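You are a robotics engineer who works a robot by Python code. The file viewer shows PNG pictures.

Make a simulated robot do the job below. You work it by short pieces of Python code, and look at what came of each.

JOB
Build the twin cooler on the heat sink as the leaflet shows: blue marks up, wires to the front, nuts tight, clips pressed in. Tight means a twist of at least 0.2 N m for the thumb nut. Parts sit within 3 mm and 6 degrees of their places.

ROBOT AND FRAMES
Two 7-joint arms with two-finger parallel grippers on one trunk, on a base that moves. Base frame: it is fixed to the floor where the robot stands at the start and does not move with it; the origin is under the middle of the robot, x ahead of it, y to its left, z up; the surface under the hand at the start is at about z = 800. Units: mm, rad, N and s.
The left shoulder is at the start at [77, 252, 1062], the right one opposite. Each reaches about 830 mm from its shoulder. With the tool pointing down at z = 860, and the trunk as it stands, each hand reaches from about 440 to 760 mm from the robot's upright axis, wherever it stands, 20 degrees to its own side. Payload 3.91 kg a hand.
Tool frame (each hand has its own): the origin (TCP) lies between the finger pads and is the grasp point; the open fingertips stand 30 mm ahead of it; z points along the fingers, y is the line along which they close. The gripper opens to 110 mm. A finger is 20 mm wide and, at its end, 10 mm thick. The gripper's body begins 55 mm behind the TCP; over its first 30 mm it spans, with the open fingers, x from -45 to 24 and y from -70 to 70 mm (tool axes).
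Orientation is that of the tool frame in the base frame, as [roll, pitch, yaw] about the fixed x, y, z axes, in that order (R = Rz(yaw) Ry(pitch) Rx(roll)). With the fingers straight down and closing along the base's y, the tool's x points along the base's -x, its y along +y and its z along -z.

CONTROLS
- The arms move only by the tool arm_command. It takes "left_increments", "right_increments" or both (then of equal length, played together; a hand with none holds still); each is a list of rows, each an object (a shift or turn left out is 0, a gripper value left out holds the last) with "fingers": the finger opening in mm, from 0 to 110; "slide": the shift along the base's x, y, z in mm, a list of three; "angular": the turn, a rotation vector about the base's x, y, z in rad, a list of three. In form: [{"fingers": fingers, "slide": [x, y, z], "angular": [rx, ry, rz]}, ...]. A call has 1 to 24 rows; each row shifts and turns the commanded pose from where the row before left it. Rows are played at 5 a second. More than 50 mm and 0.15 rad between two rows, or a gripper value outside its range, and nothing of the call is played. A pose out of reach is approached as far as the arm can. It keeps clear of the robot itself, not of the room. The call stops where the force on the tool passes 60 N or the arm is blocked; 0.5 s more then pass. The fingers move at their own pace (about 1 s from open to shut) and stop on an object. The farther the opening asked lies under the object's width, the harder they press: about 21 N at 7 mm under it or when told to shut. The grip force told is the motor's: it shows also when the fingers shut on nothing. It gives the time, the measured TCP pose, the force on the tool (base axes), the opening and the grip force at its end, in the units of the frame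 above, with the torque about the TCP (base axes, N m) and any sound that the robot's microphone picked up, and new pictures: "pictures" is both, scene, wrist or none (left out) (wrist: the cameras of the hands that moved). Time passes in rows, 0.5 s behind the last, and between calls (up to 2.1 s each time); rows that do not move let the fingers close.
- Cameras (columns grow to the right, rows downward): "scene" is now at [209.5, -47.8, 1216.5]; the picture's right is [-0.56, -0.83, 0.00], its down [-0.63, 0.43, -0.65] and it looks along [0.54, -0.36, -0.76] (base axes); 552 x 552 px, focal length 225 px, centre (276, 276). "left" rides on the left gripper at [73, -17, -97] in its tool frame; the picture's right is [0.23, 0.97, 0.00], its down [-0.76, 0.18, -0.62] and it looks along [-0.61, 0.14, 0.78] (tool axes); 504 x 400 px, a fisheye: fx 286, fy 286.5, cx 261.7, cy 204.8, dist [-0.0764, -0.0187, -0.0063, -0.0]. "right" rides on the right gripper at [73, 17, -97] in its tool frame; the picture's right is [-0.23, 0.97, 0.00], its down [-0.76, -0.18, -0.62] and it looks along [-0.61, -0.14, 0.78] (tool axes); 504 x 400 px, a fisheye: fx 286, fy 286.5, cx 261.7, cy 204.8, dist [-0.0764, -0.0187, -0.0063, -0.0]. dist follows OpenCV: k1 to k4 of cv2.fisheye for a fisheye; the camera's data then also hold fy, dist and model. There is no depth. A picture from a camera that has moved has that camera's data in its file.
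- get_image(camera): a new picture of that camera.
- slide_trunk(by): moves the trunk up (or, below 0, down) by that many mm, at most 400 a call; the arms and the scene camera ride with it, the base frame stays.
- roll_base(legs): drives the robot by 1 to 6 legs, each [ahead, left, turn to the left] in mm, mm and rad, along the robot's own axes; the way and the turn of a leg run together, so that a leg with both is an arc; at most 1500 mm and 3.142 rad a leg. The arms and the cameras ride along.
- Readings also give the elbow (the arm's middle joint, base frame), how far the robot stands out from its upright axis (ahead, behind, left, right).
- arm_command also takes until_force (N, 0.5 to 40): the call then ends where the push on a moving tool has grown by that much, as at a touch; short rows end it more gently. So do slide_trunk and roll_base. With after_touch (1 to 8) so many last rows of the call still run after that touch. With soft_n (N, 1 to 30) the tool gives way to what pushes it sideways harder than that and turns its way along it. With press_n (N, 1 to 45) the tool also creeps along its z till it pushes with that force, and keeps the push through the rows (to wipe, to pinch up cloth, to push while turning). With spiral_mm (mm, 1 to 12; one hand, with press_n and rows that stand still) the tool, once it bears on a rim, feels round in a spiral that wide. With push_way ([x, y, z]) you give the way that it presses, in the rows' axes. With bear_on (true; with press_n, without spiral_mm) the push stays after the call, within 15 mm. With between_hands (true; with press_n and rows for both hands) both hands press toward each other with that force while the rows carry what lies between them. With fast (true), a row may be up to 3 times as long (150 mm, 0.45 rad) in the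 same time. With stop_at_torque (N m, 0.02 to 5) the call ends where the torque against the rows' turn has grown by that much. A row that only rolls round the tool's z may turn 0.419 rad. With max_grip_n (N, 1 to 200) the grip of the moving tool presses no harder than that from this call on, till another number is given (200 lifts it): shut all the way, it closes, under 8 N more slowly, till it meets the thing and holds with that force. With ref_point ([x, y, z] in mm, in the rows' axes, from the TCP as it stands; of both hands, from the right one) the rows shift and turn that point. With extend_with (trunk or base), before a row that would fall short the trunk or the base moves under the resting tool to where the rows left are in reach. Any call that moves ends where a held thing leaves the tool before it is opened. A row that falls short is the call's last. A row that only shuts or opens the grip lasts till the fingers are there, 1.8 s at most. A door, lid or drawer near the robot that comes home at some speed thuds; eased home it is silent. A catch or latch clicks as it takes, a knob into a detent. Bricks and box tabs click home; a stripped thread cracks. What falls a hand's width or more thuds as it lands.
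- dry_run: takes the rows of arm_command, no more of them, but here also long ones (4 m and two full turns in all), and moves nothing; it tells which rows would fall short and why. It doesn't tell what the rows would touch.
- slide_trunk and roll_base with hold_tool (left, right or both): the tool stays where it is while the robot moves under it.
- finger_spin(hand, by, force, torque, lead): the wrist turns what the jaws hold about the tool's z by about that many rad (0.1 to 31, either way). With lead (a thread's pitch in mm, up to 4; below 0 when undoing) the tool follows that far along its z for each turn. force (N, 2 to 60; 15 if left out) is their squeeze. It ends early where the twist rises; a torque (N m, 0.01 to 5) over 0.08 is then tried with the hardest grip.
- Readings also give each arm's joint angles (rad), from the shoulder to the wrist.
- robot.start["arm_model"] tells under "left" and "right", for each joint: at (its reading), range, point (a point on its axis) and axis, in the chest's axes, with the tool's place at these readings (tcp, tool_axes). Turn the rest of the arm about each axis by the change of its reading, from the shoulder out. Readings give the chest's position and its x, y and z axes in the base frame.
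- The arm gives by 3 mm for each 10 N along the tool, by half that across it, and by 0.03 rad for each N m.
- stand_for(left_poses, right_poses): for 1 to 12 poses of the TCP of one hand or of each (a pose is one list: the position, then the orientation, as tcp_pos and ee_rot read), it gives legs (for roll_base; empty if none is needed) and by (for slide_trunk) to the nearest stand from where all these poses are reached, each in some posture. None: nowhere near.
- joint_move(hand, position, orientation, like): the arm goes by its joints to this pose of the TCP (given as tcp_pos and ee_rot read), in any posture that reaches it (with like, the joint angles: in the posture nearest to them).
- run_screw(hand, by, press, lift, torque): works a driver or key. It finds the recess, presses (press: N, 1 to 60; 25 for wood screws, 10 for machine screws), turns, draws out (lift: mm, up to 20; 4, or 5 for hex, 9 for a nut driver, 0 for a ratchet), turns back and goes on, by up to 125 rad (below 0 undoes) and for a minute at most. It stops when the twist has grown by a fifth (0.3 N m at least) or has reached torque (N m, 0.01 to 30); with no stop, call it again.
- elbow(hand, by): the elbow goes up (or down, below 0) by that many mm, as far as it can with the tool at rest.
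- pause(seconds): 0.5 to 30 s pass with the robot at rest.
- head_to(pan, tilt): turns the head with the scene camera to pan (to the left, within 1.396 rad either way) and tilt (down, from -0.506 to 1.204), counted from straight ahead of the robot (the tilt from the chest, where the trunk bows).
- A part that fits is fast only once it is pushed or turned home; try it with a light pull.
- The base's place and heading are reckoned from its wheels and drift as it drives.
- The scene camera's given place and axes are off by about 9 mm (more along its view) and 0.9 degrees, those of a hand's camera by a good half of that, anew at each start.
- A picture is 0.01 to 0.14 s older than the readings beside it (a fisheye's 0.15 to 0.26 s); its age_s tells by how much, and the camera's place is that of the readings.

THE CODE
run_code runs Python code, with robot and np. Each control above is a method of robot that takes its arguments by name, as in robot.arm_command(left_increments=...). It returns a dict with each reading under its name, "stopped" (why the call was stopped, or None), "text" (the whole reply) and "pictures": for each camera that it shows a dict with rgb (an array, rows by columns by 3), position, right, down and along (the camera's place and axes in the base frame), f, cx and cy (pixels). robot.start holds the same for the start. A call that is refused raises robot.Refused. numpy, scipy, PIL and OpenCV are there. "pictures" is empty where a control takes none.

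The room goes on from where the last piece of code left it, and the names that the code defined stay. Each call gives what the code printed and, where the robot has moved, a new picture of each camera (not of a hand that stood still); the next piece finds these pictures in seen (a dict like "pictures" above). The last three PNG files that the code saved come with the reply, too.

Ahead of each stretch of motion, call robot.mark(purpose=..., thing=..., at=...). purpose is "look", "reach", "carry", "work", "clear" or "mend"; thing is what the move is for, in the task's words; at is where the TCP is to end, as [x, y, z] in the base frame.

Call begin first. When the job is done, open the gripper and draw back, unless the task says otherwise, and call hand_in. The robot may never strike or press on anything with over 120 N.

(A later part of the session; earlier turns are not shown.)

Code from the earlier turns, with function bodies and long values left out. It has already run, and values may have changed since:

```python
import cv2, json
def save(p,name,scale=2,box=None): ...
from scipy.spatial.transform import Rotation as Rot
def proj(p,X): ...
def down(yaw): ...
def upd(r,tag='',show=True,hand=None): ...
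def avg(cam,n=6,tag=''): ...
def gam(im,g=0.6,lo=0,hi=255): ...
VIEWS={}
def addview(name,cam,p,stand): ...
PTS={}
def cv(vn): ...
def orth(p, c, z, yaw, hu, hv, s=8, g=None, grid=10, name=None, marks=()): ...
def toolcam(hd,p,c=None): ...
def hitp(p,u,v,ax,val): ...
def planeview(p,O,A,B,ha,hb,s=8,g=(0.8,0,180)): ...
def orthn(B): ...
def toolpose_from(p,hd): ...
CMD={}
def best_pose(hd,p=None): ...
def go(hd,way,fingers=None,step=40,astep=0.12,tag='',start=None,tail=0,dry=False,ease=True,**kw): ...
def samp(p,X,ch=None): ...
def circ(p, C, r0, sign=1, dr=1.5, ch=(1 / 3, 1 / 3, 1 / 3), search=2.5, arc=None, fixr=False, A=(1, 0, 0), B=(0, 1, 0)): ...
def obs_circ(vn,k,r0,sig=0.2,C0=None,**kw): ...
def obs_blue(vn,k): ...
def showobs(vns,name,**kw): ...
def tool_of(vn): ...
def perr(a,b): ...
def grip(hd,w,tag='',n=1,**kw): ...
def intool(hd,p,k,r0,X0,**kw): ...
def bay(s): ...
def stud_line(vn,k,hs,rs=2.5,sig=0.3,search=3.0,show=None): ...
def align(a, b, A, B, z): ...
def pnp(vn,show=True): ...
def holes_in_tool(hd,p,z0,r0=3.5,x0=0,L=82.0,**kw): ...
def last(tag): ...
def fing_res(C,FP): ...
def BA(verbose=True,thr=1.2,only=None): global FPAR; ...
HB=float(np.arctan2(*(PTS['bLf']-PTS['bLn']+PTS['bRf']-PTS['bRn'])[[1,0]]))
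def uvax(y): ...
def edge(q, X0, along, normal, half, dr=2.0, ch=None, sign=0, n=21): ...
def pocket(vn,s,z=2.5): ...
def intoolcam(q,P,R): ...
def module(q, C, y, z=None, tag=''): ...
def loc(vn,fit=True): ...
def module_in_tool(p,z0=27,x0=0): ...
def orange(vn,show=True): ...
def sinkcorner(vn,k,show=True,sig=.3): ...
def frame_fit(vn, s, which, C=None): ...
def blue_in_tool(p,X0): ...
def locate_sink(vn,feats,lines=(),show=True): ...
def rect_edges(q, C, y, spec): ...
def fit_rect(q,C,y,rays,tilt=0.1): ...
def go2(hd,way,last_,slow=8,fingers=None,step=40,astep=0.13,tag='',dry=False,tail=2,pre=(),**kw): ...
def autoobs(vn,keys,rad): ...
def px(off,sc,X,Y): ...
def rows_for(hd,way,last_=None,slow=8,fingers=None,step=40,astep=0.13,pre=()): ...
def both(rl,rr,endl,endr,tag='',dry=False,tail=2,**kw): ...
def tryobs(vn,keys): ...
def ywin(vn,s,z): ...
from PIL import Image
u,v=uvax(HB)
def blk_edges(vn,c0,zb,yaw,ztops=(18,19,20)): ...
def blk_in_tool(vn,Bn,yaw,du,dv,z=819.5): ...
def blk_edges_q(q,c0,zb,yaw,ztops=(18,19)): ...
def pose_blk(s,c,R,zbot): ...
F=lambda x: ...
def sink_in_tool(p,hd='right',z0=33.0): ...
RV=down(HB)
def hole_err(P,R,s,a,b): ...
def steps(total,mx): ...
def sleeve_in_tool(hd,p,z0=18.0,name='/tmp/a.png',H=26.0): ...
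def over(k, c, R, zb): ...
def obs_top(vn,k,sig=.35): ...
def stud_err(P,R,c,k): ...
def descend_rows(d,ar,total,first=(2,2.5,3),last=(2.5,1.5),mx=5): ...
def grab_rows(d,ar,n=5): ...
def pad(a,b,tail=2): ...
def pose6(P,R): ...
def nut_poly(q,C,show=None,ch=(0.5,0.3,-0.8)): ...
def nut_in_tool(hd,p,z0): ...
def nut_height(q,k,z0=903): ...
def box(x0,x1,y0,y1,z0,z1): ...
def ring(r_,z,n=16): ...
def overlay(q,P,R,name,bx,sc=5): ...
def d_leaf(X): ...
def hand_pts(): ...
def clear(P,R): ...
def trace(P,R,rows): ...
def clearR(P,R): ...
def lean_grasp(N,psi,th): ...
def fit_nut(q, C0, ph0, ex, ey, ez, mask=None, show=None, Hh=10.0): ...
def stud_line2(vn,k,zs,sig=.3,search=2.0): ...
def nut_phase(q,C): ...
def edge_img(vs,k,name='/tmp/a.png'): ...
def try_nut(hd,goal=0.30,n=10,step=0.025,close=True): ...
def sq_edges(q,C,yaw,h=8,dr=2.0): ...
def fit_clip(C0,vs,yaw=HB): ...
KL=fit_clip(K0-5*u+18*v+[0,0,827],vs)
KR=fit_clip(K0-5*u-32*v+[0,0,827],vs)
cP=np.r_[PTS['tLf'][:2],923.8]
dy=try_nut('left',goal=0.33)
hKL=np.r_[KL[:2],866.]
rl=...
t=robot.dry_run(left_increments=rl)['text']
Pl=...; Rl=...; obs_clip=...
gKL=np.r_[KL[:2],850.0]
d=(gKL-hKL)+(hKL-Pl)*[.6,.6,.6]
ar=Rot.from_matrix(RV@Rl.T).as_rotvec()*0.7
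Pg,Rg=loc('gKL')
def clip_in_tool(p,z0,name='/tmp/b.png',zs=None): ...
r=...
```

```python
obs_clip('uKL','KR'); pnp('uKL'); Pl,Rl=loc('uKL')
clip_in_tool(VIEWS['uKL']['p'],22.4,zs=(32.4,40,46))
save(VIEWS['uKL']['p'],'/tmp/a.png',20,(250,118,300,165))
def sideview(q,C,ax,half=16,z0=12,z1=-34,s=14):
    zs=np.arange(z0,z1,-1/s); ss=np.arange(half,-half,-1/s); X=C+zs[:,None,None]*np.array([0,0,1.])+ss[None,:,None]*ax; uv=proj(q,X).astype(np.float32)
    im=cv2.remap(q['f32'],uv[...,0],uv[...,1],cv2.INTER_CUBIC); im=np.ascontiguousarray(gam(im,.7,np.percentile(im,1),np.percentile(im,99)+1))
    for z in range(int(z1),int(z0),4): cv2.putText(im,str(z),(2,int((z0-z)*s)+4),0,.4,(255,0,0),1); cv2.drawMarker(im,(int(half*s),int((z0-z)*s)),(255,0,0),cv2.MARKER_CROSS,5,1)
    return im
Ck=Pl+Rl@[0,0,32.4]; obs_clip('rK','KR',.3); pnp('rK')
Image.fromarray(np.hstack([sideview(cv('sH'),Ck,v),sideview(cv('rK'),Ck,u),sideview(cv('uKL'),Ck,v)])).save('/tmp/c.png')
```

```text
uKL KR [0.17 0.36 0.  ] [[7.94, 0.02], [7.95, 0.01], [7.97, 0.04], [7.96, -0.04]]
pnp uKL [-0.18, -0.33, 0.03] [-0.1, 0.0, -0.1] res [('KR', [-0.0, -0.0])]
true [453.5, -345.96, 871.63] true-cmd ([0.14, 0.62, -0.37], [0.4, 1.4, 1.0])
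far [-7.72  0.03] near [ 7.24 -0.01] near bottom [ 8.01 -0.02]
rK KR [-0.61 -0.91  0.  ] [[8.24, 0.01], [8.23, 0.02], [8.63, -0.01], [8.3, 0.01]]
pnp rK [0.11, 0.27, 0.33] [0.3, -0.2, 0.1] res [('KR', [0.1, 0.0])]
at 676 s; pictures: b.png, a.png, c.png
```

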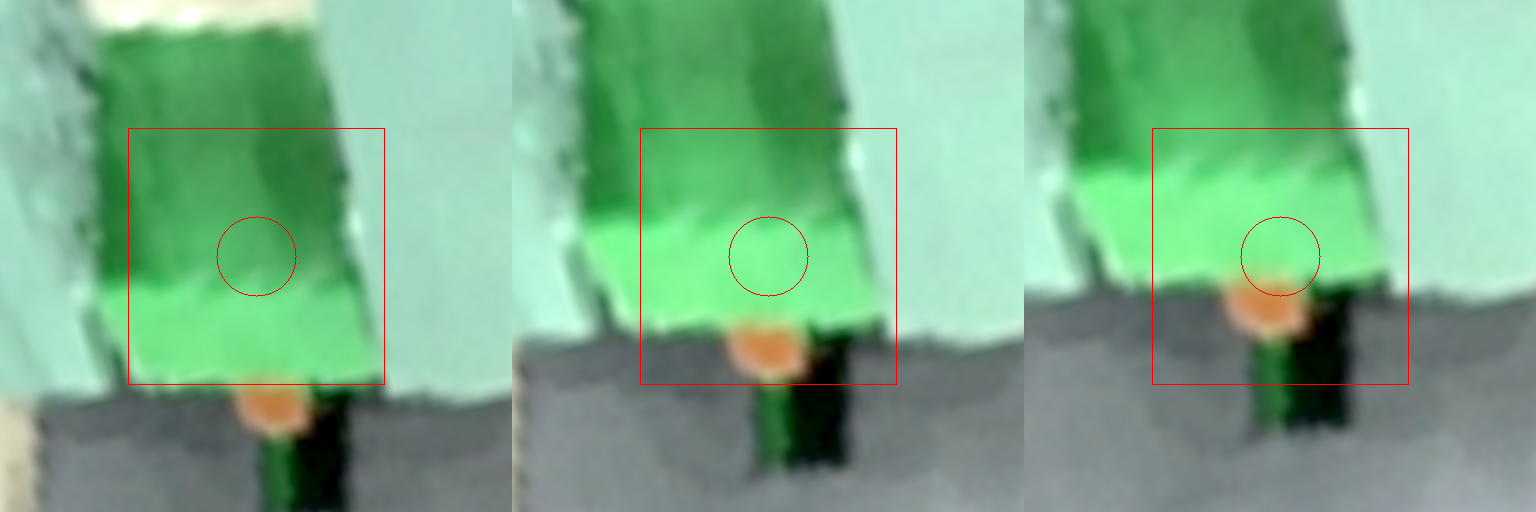

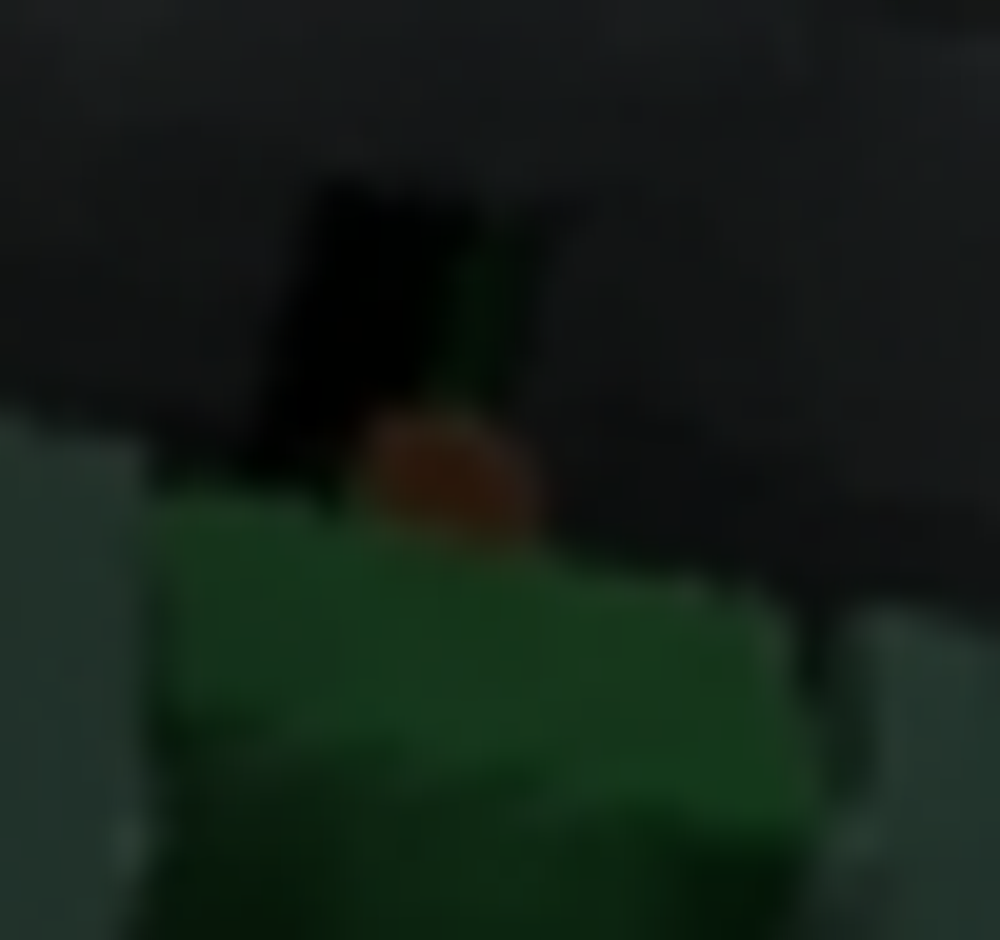

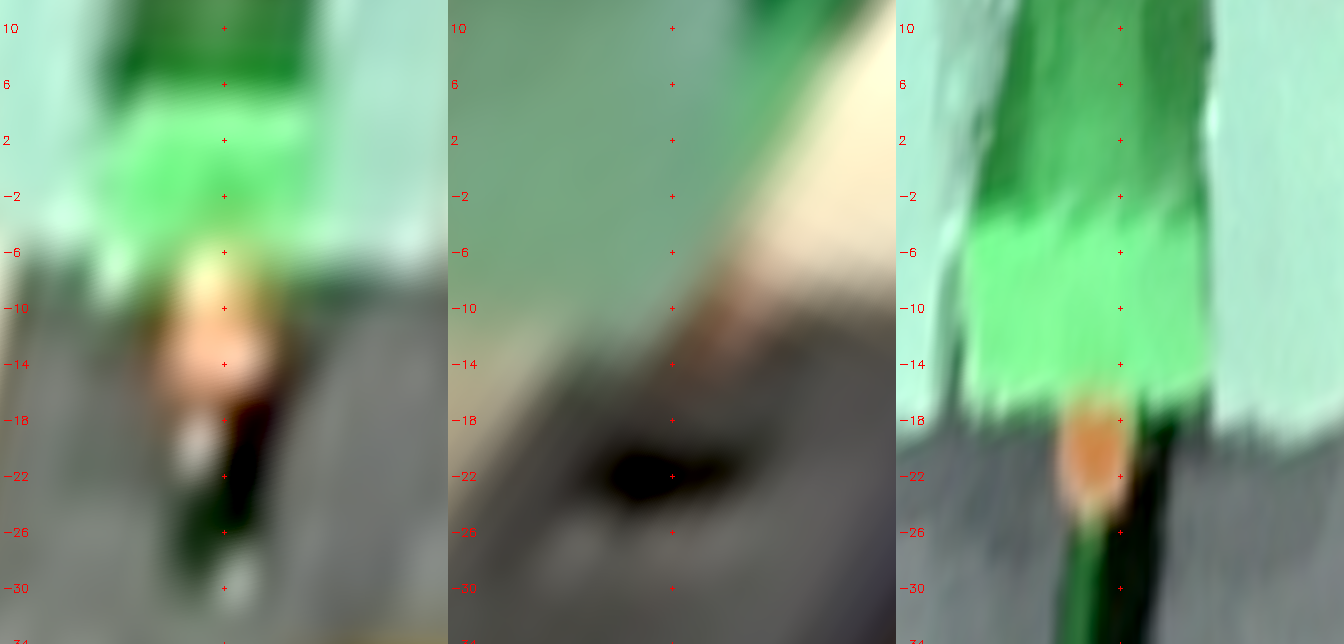

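```python
PTS.pop('KL',None)
cK=np.array([0.0,0.1,32.4]); SL={'L':bay('L')-0.1*v,'R':bay('R')-0.5*u-0.25*v}
oKL=np.r_[SL['L'][:2],886.5+18]-RV@cK
rl=rows_for('left',[(gKL+[-5,2,80],RV),(np.array([405,-320,964.]),RV),(oKL+[14,-7,24],RV),(oKL+[0,0,12],RV)],(oKL,RV),slow=6,step=34)+[{},{},{}]
t=robot.dry_run(left_increments=rl)['text']; print(len(rl),t)
if t.startswith('every row'):
    robot.mark(purpose='carry',thing='green clip',at=F(oKL))
    r=upd(robot.arm_command(left_increments=rl),'oKL',hand='left'); CMD['left']=(oKL,RV)
    addview('oKL','left',avg('left',10,'oKL'),1); save(VIEWS['oKL']['p'],'/tmp/a.png',2)
    vn='oKL'; tryobs(vn,['wLn','wRn']); [obs_circ(vn,k,3.2,search=3,sig=.3) for k in ['NLn','NRn','NRf']]; pnp(vn); P,R=loc(vn)
    X=P+R@cK; print('clip-slot',(X-SL['L'])@u,(X-SL['L'])@v,X[2]-886.5)
    Image.fromarray(np.hstack([orth(cv(vn),bay('L'),z,HB,36,20,10,g=(.7,0,230),grid=4) for z in (886.5,X[2]-12,X[2])])).save('/tmp/b.png')
```

```text
13 every row is in reach
oKL left t 678.3 pos [323.0, -270.6, 935.8] rot [3.141, -0.003, 2.942] F [0.3, -0.3, -0.6] T [0.01, -0.02, 0.05] w 14.9 gf 21.1 q [2.171, 0.6, -1.403, 2.107, 1.698, -1.719, 1.51]
  | left joints allow a turn about the tool's z of: [4.538, -1.571]
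oKL wLn d [1.5, 0.25, 0.0] r 3.54 e 0.12
oKL wRn d [0.68, -1.0, 0.0] r 3.18 e 0.06
oKL NLn d [1.83, 0.16, 0.0] r 3.36 e 0.04
oKL NRn d [1.16, -0.54, 0.0] r 3.35 e 0.05
oKL NRf d [1.97, -1.46, 0.0] r 3.16 e 0.06
pnp oKL [-1.24, -0.11, -1.34] [0.8, 0.1, 2.8] res [('wLn', [0.0, 0.1]), ('wRn', [0.3, 0.1]), ('NLn', [-0.1, -0.5]), ('NRn', [-0.3, 0.1]), ('NRf', [0.5, 0.1])]
true [322.62, -271.6, 936.81] true-cmd ([1.65, -0.57, -0.09], [4.0, 3.5, 1.3])
clip-slot 1.5963465388165532 -0.12691258951045178 17.915177985109835
at 678 s; pictures: scene, left, a.png, b.png
```

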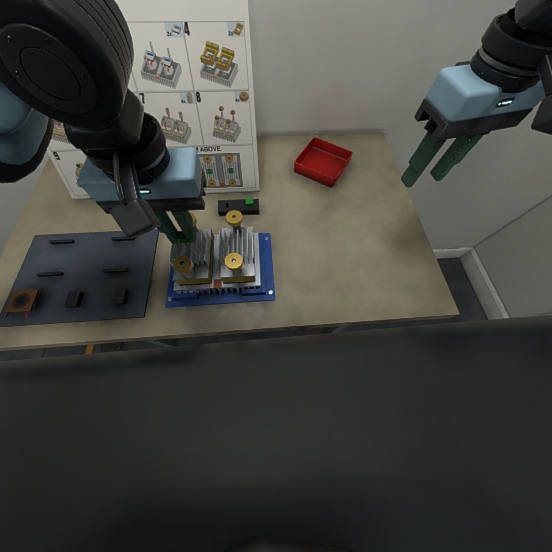

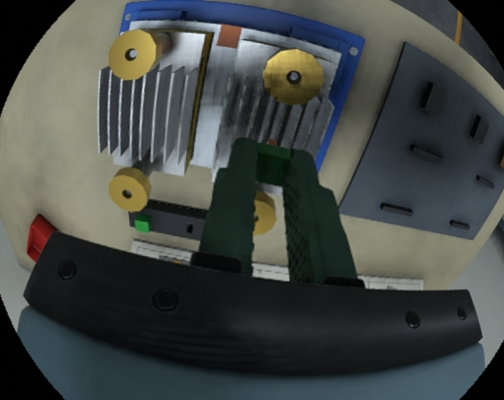

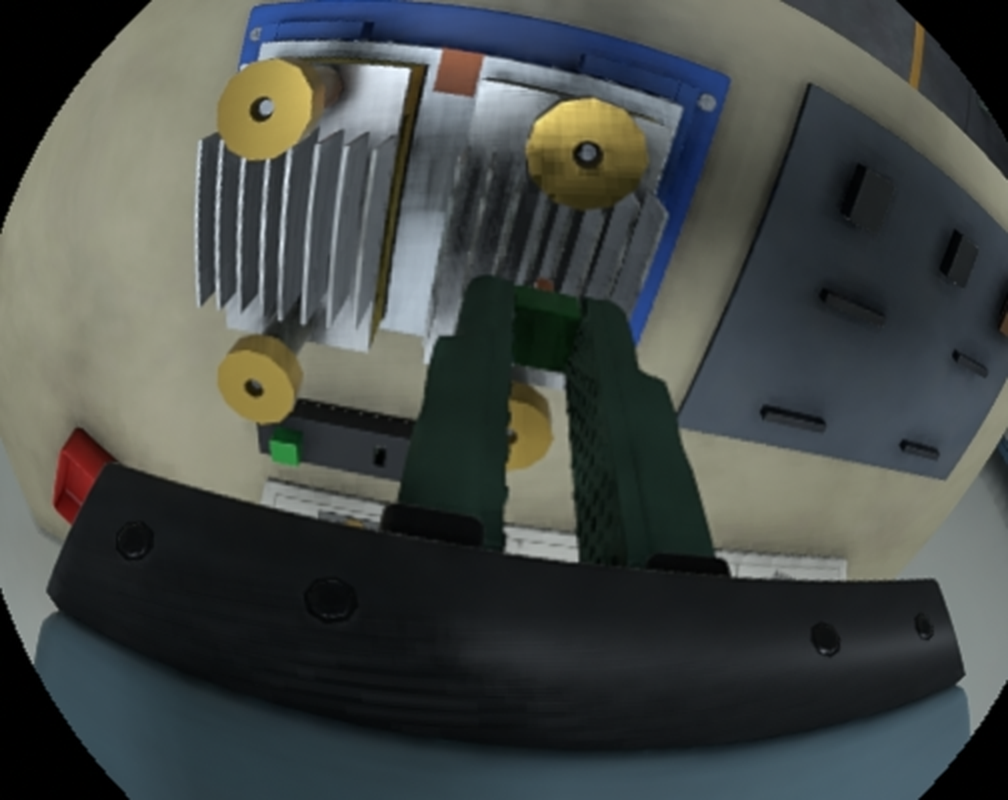

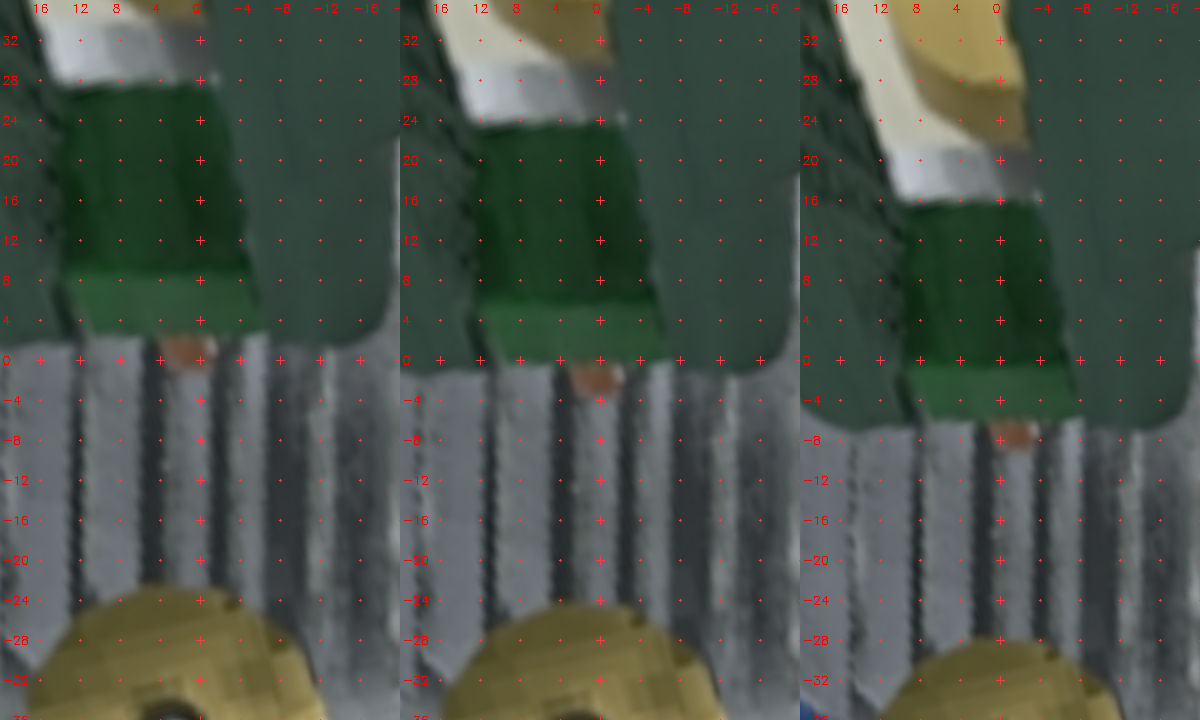

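```python
d=-1.1*u-0.0*v; ar=Rot.from_matrix(RV@R.T).as_rotvec()*0.6
rl=[{'slide':[float(d[0]),float(d[1]),-1.5],'angular':F(ar)}]+[{'slide':[0,0,-2.]} for _ in range(9)]+[{}]
robot.mark(purpose='carry',thing='green clip',at=[float(oKL[0]),float(oKL[1]),919.])
r=upd(robot.arm_command(left_increments=rl,until_force=8),'dKL',hand='left'); CMD['left']=None; print(r['text'][-300:] if 'sound' in r['text'] else 'no sound')
addview('dKL','left',avg('left',10,'dKL'),1); save(VIEWS['dKL']['p'],'/tmp/a.png',2)
def clip_state(vn,s):
    tryobs(vn,['wLn','wRn']); [obs_circ(vn,k,3.2,search=3,sig=.3) for k in ['NLn','NRn','NRf' if s=='L' else 'NLf'] if 20<proj(cv(vn),PTS[k])[0]<484 and 8<proj(cv(vn),PTS[k])[1]<232]; pnp(vn); P,R=loc(vn)
    X=P+R@cK; print('clip-slot',round((X-SL[s])@u,2),round((X-SL[s])@v,2),round(X[2]-886.5,2)); return P,R
P,R=clip_state('dKL','L'); clip_in_tool(VIEWS['dKL']['p'],22.4)
```

```text
dKL left t 681.2 pos [320.5, -271.4, 919.2] rot [3.141, -0.003, 2.942] F [1.0, -0.8, 0.7] T [-0.02, -0.01, 0.0] w 14.9 gf 21.3 q [2.138, 0.604, -1.421, 2.124, 1.658, -1.7, 1.515]
STOPPED stopped in row 11 (left hand): the force on the tool changed by as much as was asked; the commanded pose now lies on the row's line, as far along as the tool got
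  | left joints allow a turn about the tool's z of: [4.538, -1.396]
  | heard: snap
  | stopped in row 11 (left hand): the force on the tool changed by as much as was asked; the commanded pose now lies on the row's line, as far along as the tool got
no sound
dKL wLn d [-0.23, -0.68, 0.0] r 3.41 e 0.13
dKL wRn d [-0.03, 1.05, 0.0] r 3.28 e 0.09
dKL NLn d [-0.52, 0.19, 0.0] r 3.26 e 0.03
dKL NRn d [-0.53, 1.5, 0.0] r 3.26 e 0.05
dKL NRf d [-1.56, 1.27, 0.0] r 3.14 e 0.08
pnp dKL [0.21, -0.56, 1.73] [1.5, 0.5, 1.1] res [('wLn', [0.4, 0.1]), ('wRn', [0.1, -0.1]), ('NLn', [-0.1, -0.2]), ('NRn', [-0.3, 0.3]), ('NRf', [0.2, -0.1])]
true [320.81, -271.38, 919.88] true-cmd None
clip-slot -0.18 -0.28 0.99
far [-7.78  0.03] near [7.67 0.04] near bottom [7.82 0.03]
at 681 s; pictures: scene, left, a.png, b.png
```

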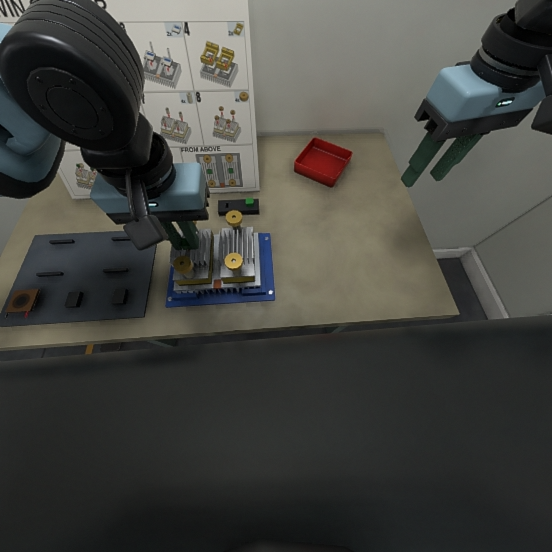

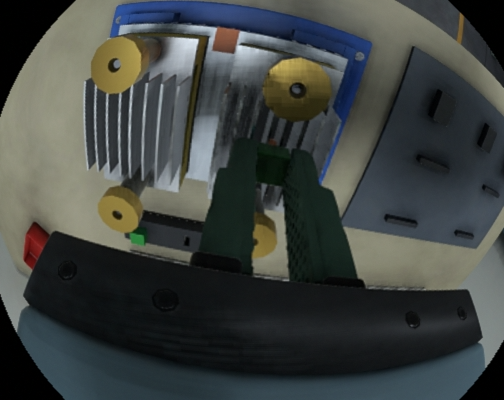

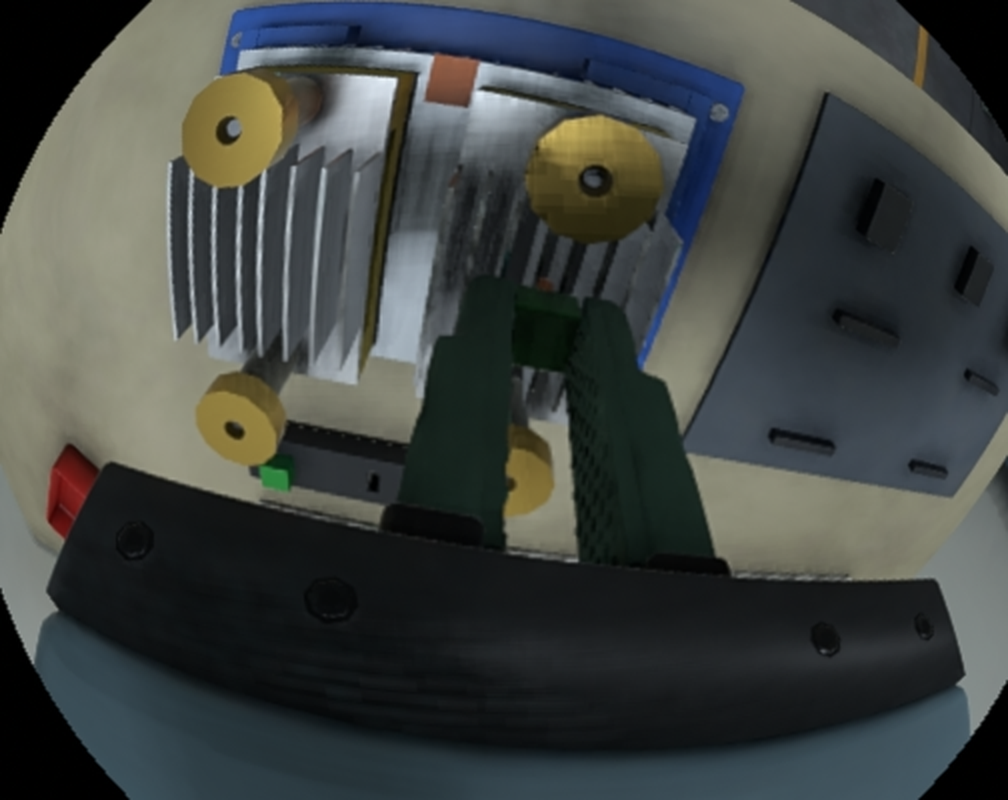

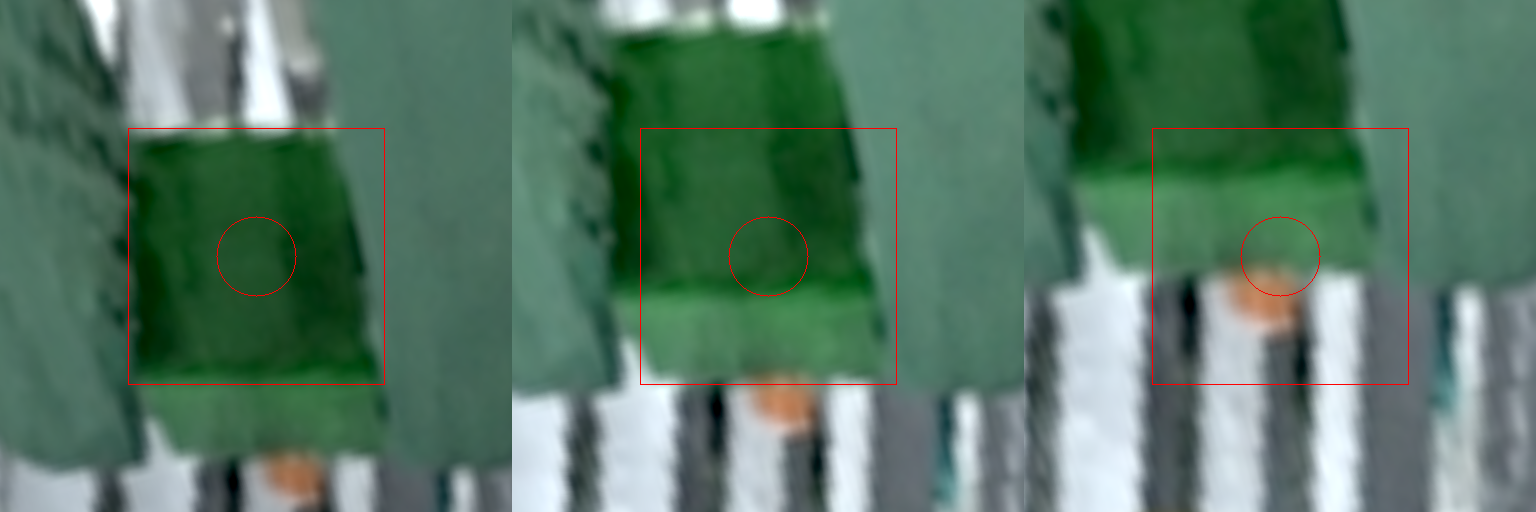

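```python
robot.mark(purpose='work',thing='green clip, light pull',at=F(P+[0,0,1]))
r=upd(robot.arm_command(left_increments=[{'slide':[0,0,0.6]},{'slide':[0,0,0.5]},{},{},{}]),'pKL',hand='left'); print(r['left_mean force'])
addview('pKL','left',avg('left',10,'pKL'),1); P2,R2=clip_state('pKL','L'); clip_in_tool(VIEWS['pKL']['p'],22.4)
```

```text
pKL left t 682.3 pos [320.5, -271.5, 919.2] rot [3.141, -0.003, 2.942] F [0.9, -0.5, -3.2] T [0.0, 0.01, -0.03] w 14.9 gf 21.1 q [2.138, 0.604, -1.421, 2.122, 1.658, -1.7, 1.515]
  | left joints allow a turn about the tool's z of: [4.538, -1.396]
[0.1, -0.28, -2.88]
pKL wLn d [-0.2, -0.69, 0.0] r 3.47 e 0.07
pKL wRn d [-0.02, 0.86, 0.0] r 3.15 e 0.1
pKL NLn d [-0.55, 0.22, 0.0] r 3.26 e 0.03
pKL NRn d [-0.51, 1.55, 0.0] r 3.26 e 0.05
pKL NRf d [-1.55, 1.36, 0.0] r 3.08 e 0.06
pnp pKL [0.21, -0.64, 1.77] [2.0, 0.6, 0.9] res [('wLn', [0.3, 0.0]), ('wRn', [0.3, -0.1]), ('NLn', [-0.1, -0.2]), ('NRn', [-0.3, 0.3]), ('NRf', [0.2, -0.1])]
true [320.84, -271.4, 919.87] true-cmd None
clip-slot -0.18 -0.27 0.97
far [-7.78  0.03] near [7.69 0.03] near bottom [7.84 0.09]
at 682 s; pictures: scene, b.png
```

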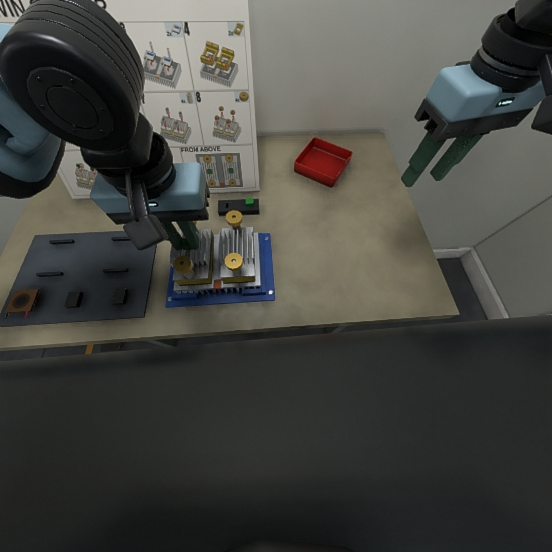

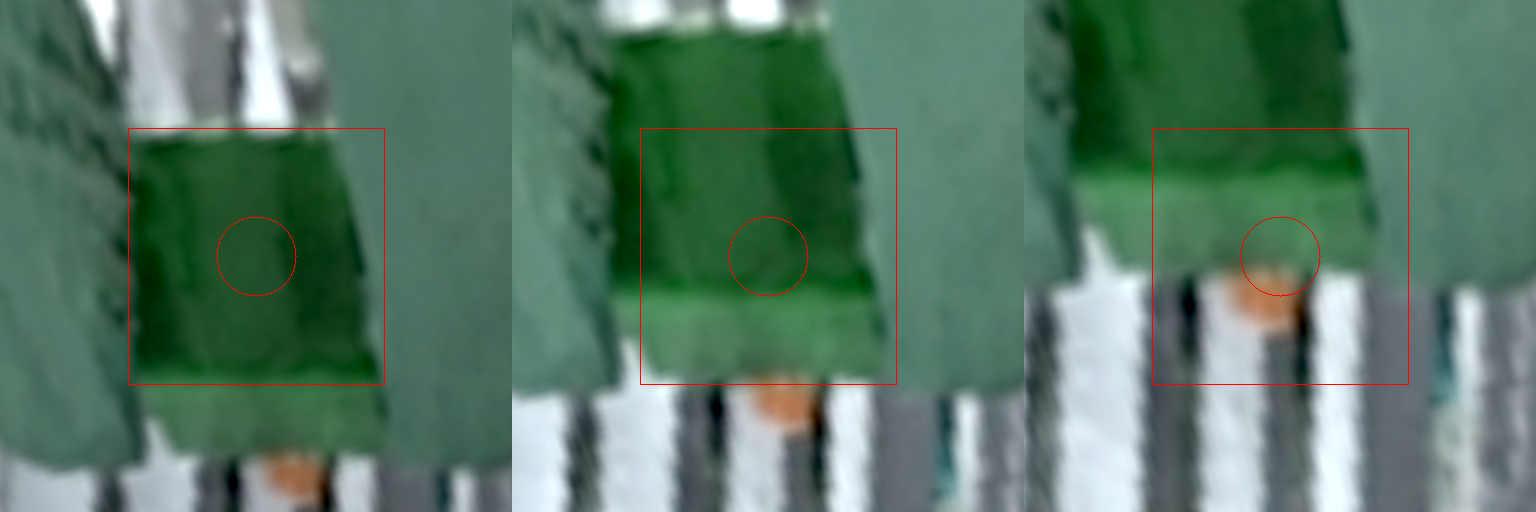

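```python
Pl=P2+[0,0,1.0]; CMD['left']=(Pl+[0,0,24],RV)
gKR=np.r_[KR[:2],850.0]
rl=[{'fingers':28.},{'slide':[0,0,9.]},{'slide':[0,0,15.]}]+rows_for('left',[(np.array([385,-337,952.]),RV),(np.array([432,-384,930.]),RV),(gKR+[0,0,30],RV)],(gKR,RV),slow=10,step=36)+[{},{}]
print([round(float(clear(*x)[0])) for x in trace(Pl,RV,rl)])
t=robot.dry_run(left_increments=rl)['text']; print(len(rl),t)
if t.startswith('every row'):
    robot.mark(purpose='reach',thing='second green clip',at=F(gKR))
    r=upd(robot.arm_command(left_increments=rl),'hKR',hand='left'); CMD['left']=(gKR,RV)
    addview('hKR','left',avg('left',8,'hKR'),1); save(VIEWS['hKR']['p'],'/tmp/a.png',2)
    obs_clip('hKR','KR'); pnp('hKR'); Pl,Rl=loc('hKR'); clip_in_tool(VIEWS['hKR']['p'],Pl[2]-827.8)
    addview('sI','scene',avg('scene',8,'sI'),1); save(VIEWS['sI']['p'],'/tmp/c.png',8,(150,185,280,305))
```

```text
[206, 210, 217, 204, 180, 155, 125, 95, 71, 59, 54, 49, 45, 45, 45]
15 every row is in reach
hKR left t 685.7 pos [442.6, -395.3, 849.8] rot [3.141, -0.003, 2.942] F [-1.0, 0.2, -0.3] T [0.0, 0.01, -0.01] w 27.9 gf 0.0 q [2.065, 0.195, -1.536, 1.372, 1.501, -1.581, 1.164]
  | left joints allow a turn about the tool's z of: [4.014, -1.745]
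hKR KR [ 0.64 -0.52  0.  ] [[8.09, -0.05], [8.07, 0.02], [8.48, 0.0], [8.47, -0.03]]
pnp hKR [-0.45, 0.51, -0.26] [0.1, 0.1, 0.1] res [('KR', [0.0, -0.0])]
true [442.76, -394.6, 849.19] true-cmd ([-0.67, 0.94, -0.81], [2.4, 2.1, 0.1])
far [-8.28 -0.03] near [ 7.07 -0.01] near bottom [7.28 0.06]
at 686 s; pictures: scene, left, a.png, b.png, c.png
```

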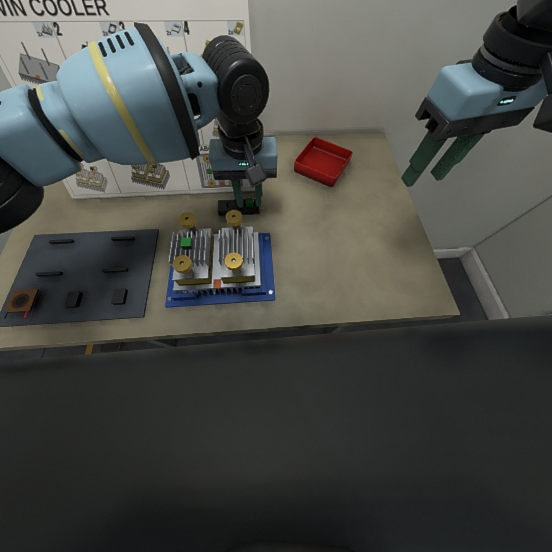

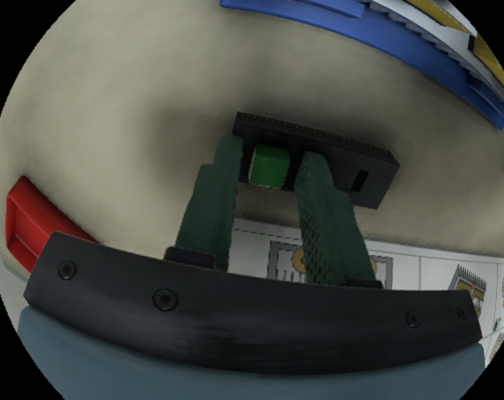

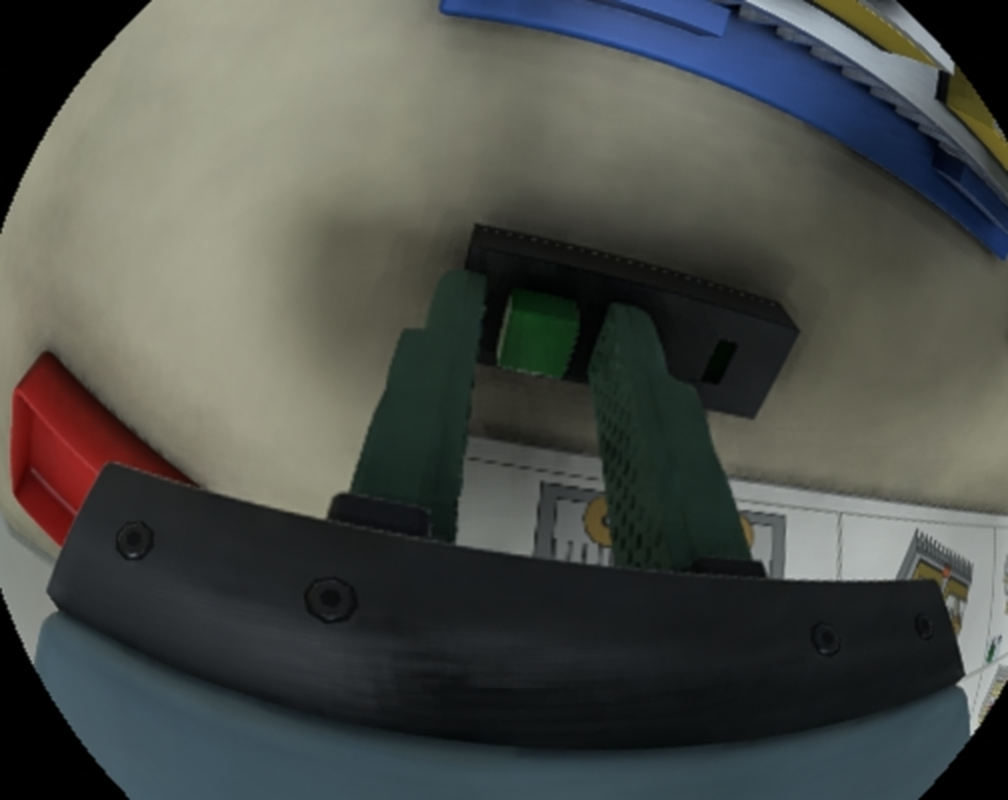

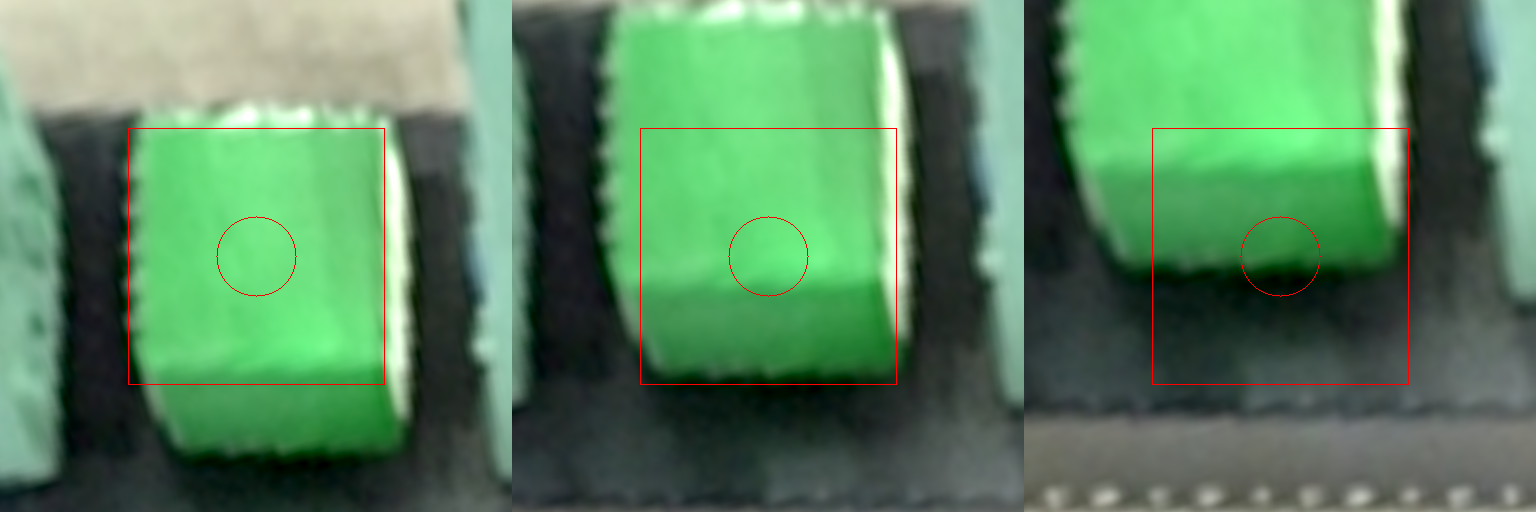

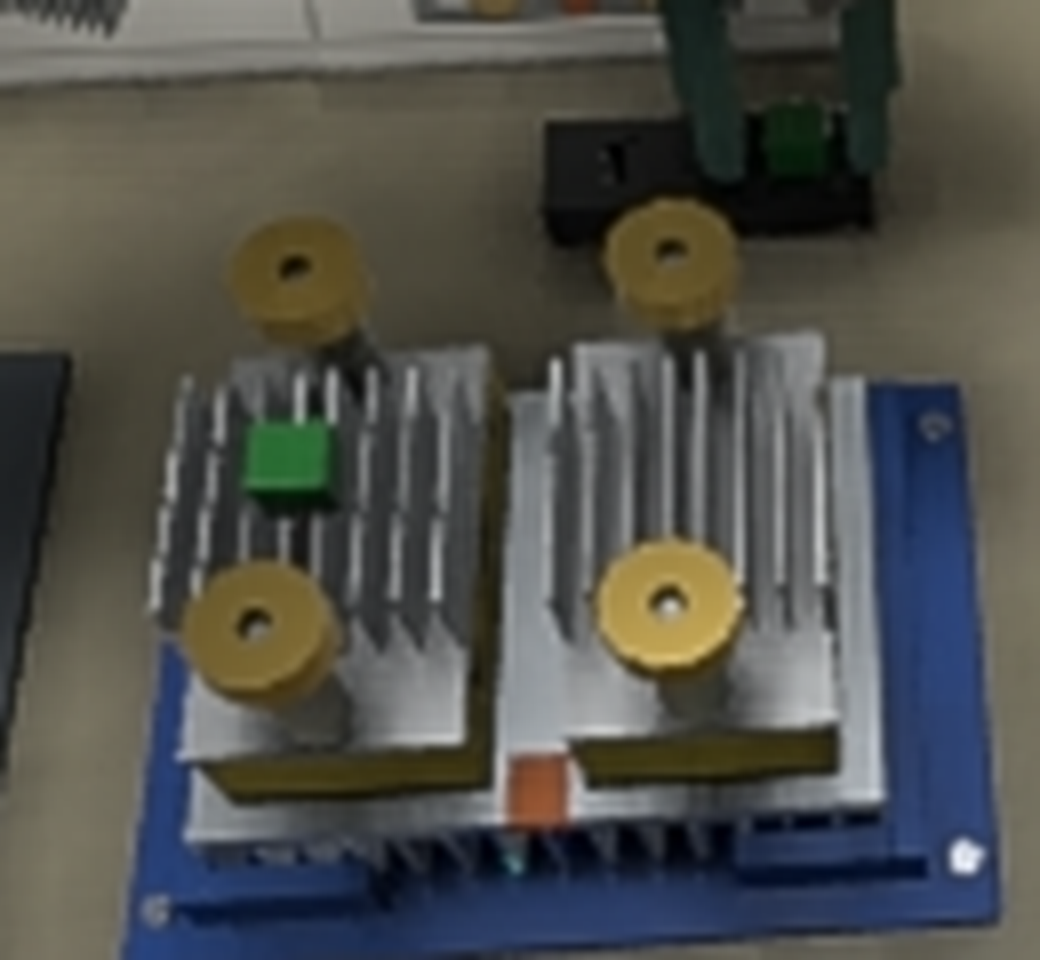

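```python
d=(gKR-Pl)*0.6
robot.mark(purpose='reach',thing='second green clip',at=F(gKR))
r=upd(robot.arm_command(left_increments=[{'slide':F(d),'fingers':21.},{'fingers':0.}]),'gKR',hand='left')
if 14<r['left_gripper_width']<17.5:
    PTS.pop('KR',None); oKR=np.r_[SL['R'][:2],886.5+18]-RV@cK; CMD['left']=(gKR+d+[0,0,18],RV)
    rl=[{'slide':[0,0,3.]},{'slide':[0,0,6.]},{'slide':[0,0,9.]}]+rows_for('left',[(gKR+[-5,2,80],RV),(np.array([395,-380,964.]),RV),(oKR+[14,-5,24],RV),(oKR+[0,0,12],RV)],(oKR,RV),slow=6,step=34)+[{},{},{}]
    t=robot.dry_run(left_increments=rl)['text']; print(len(rl),t)
    if t.startswith('every row'):
        robot.mark(purpose='carry',thing='second green clip',at=F(oKR))
        r=upd(robot.arm_command(left_increments=rl),'oKR',hand='left'); CMD['left']=(oKR,RV)
        addview('oKR','left',avg('left',10,'oKR'),1); save(VIEWS['oKR']['p'],'/tmp/a.png',2)
        clip_in_tool(VIEWS['oKR']['p'],22.0,'/tmp/c.png',zs=(22,32,42))
        P,R=clip_state('oKR','R'); X=P+R@cK
        Image.fromarray(np.hstack([orth(cv('oKR'),bay('R'),z,HB,36,20,10,g=(.7,0,230),grid=4) for z in (886.5,X[2]-10,X[2])])).save('/tmp/b.png')
```

```text
gKR left t 686.7 pos [444.0, -396.0, 849.8] rot [3.141, -0.003, 2.942] F [-0.5, 0.5, 1.0] T [0.02, -0.02, -0.03] w 14.9 gf 21.7 q [2.065, 0.192, -1.534, 1.365, 1.501, -1.581, 1.162]
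  | left joints allow a turn about the tool's z of: [4.014, -1.745]
16 every row is in reach
oKR left t 690.0 pos [306.4, -347.0, 937.6] rot [3.141, -0.003, 2.942] F [0.3, -0.7, -0.2] T [0.0, -0.01, 0.0] w 14.8 gf 21.4 q [2.171, 0.361, -1.414, 1.979, 1.677, -1.712, 1.618]
  | left joints allow a turn about the tool's z of: [4.538, -1.396]
far [-7.83 -0.04] near [7.73 0.04] near bottom [7.8  0.06]
oKR wLn d [0.88, -0.37, 0.0] r 4.83 e 0.11
oKR wRn d [1.12, 0.72, 0.0] r 3.51 e 0.06
oKR NLn d [1.54, 1.89, 0.0] r 3.27 e 0.05
oKR NRn d [1.28, 1.48, 0.0] r 3.32 e 0.05
pnp oKR [-1.18, -1.62, -0.84] [2.9, -0.4, -0.4] res [('wLn', [1.3, 0.6]), ('wRn', [0.2, -0.0]), ('NLn', [-0.2, -0.5]), ('NRn', [-0.3, 0.0])]
true [305.65, -346.79, 936.96] true-cmd ([0.43, -1.07, 0.06], [3.5, 2.9, 0.6])
clip-slot 0.52 -0.86 18.06
at 690 s; pictures: scene, left, a.png, c.png, b.png
```

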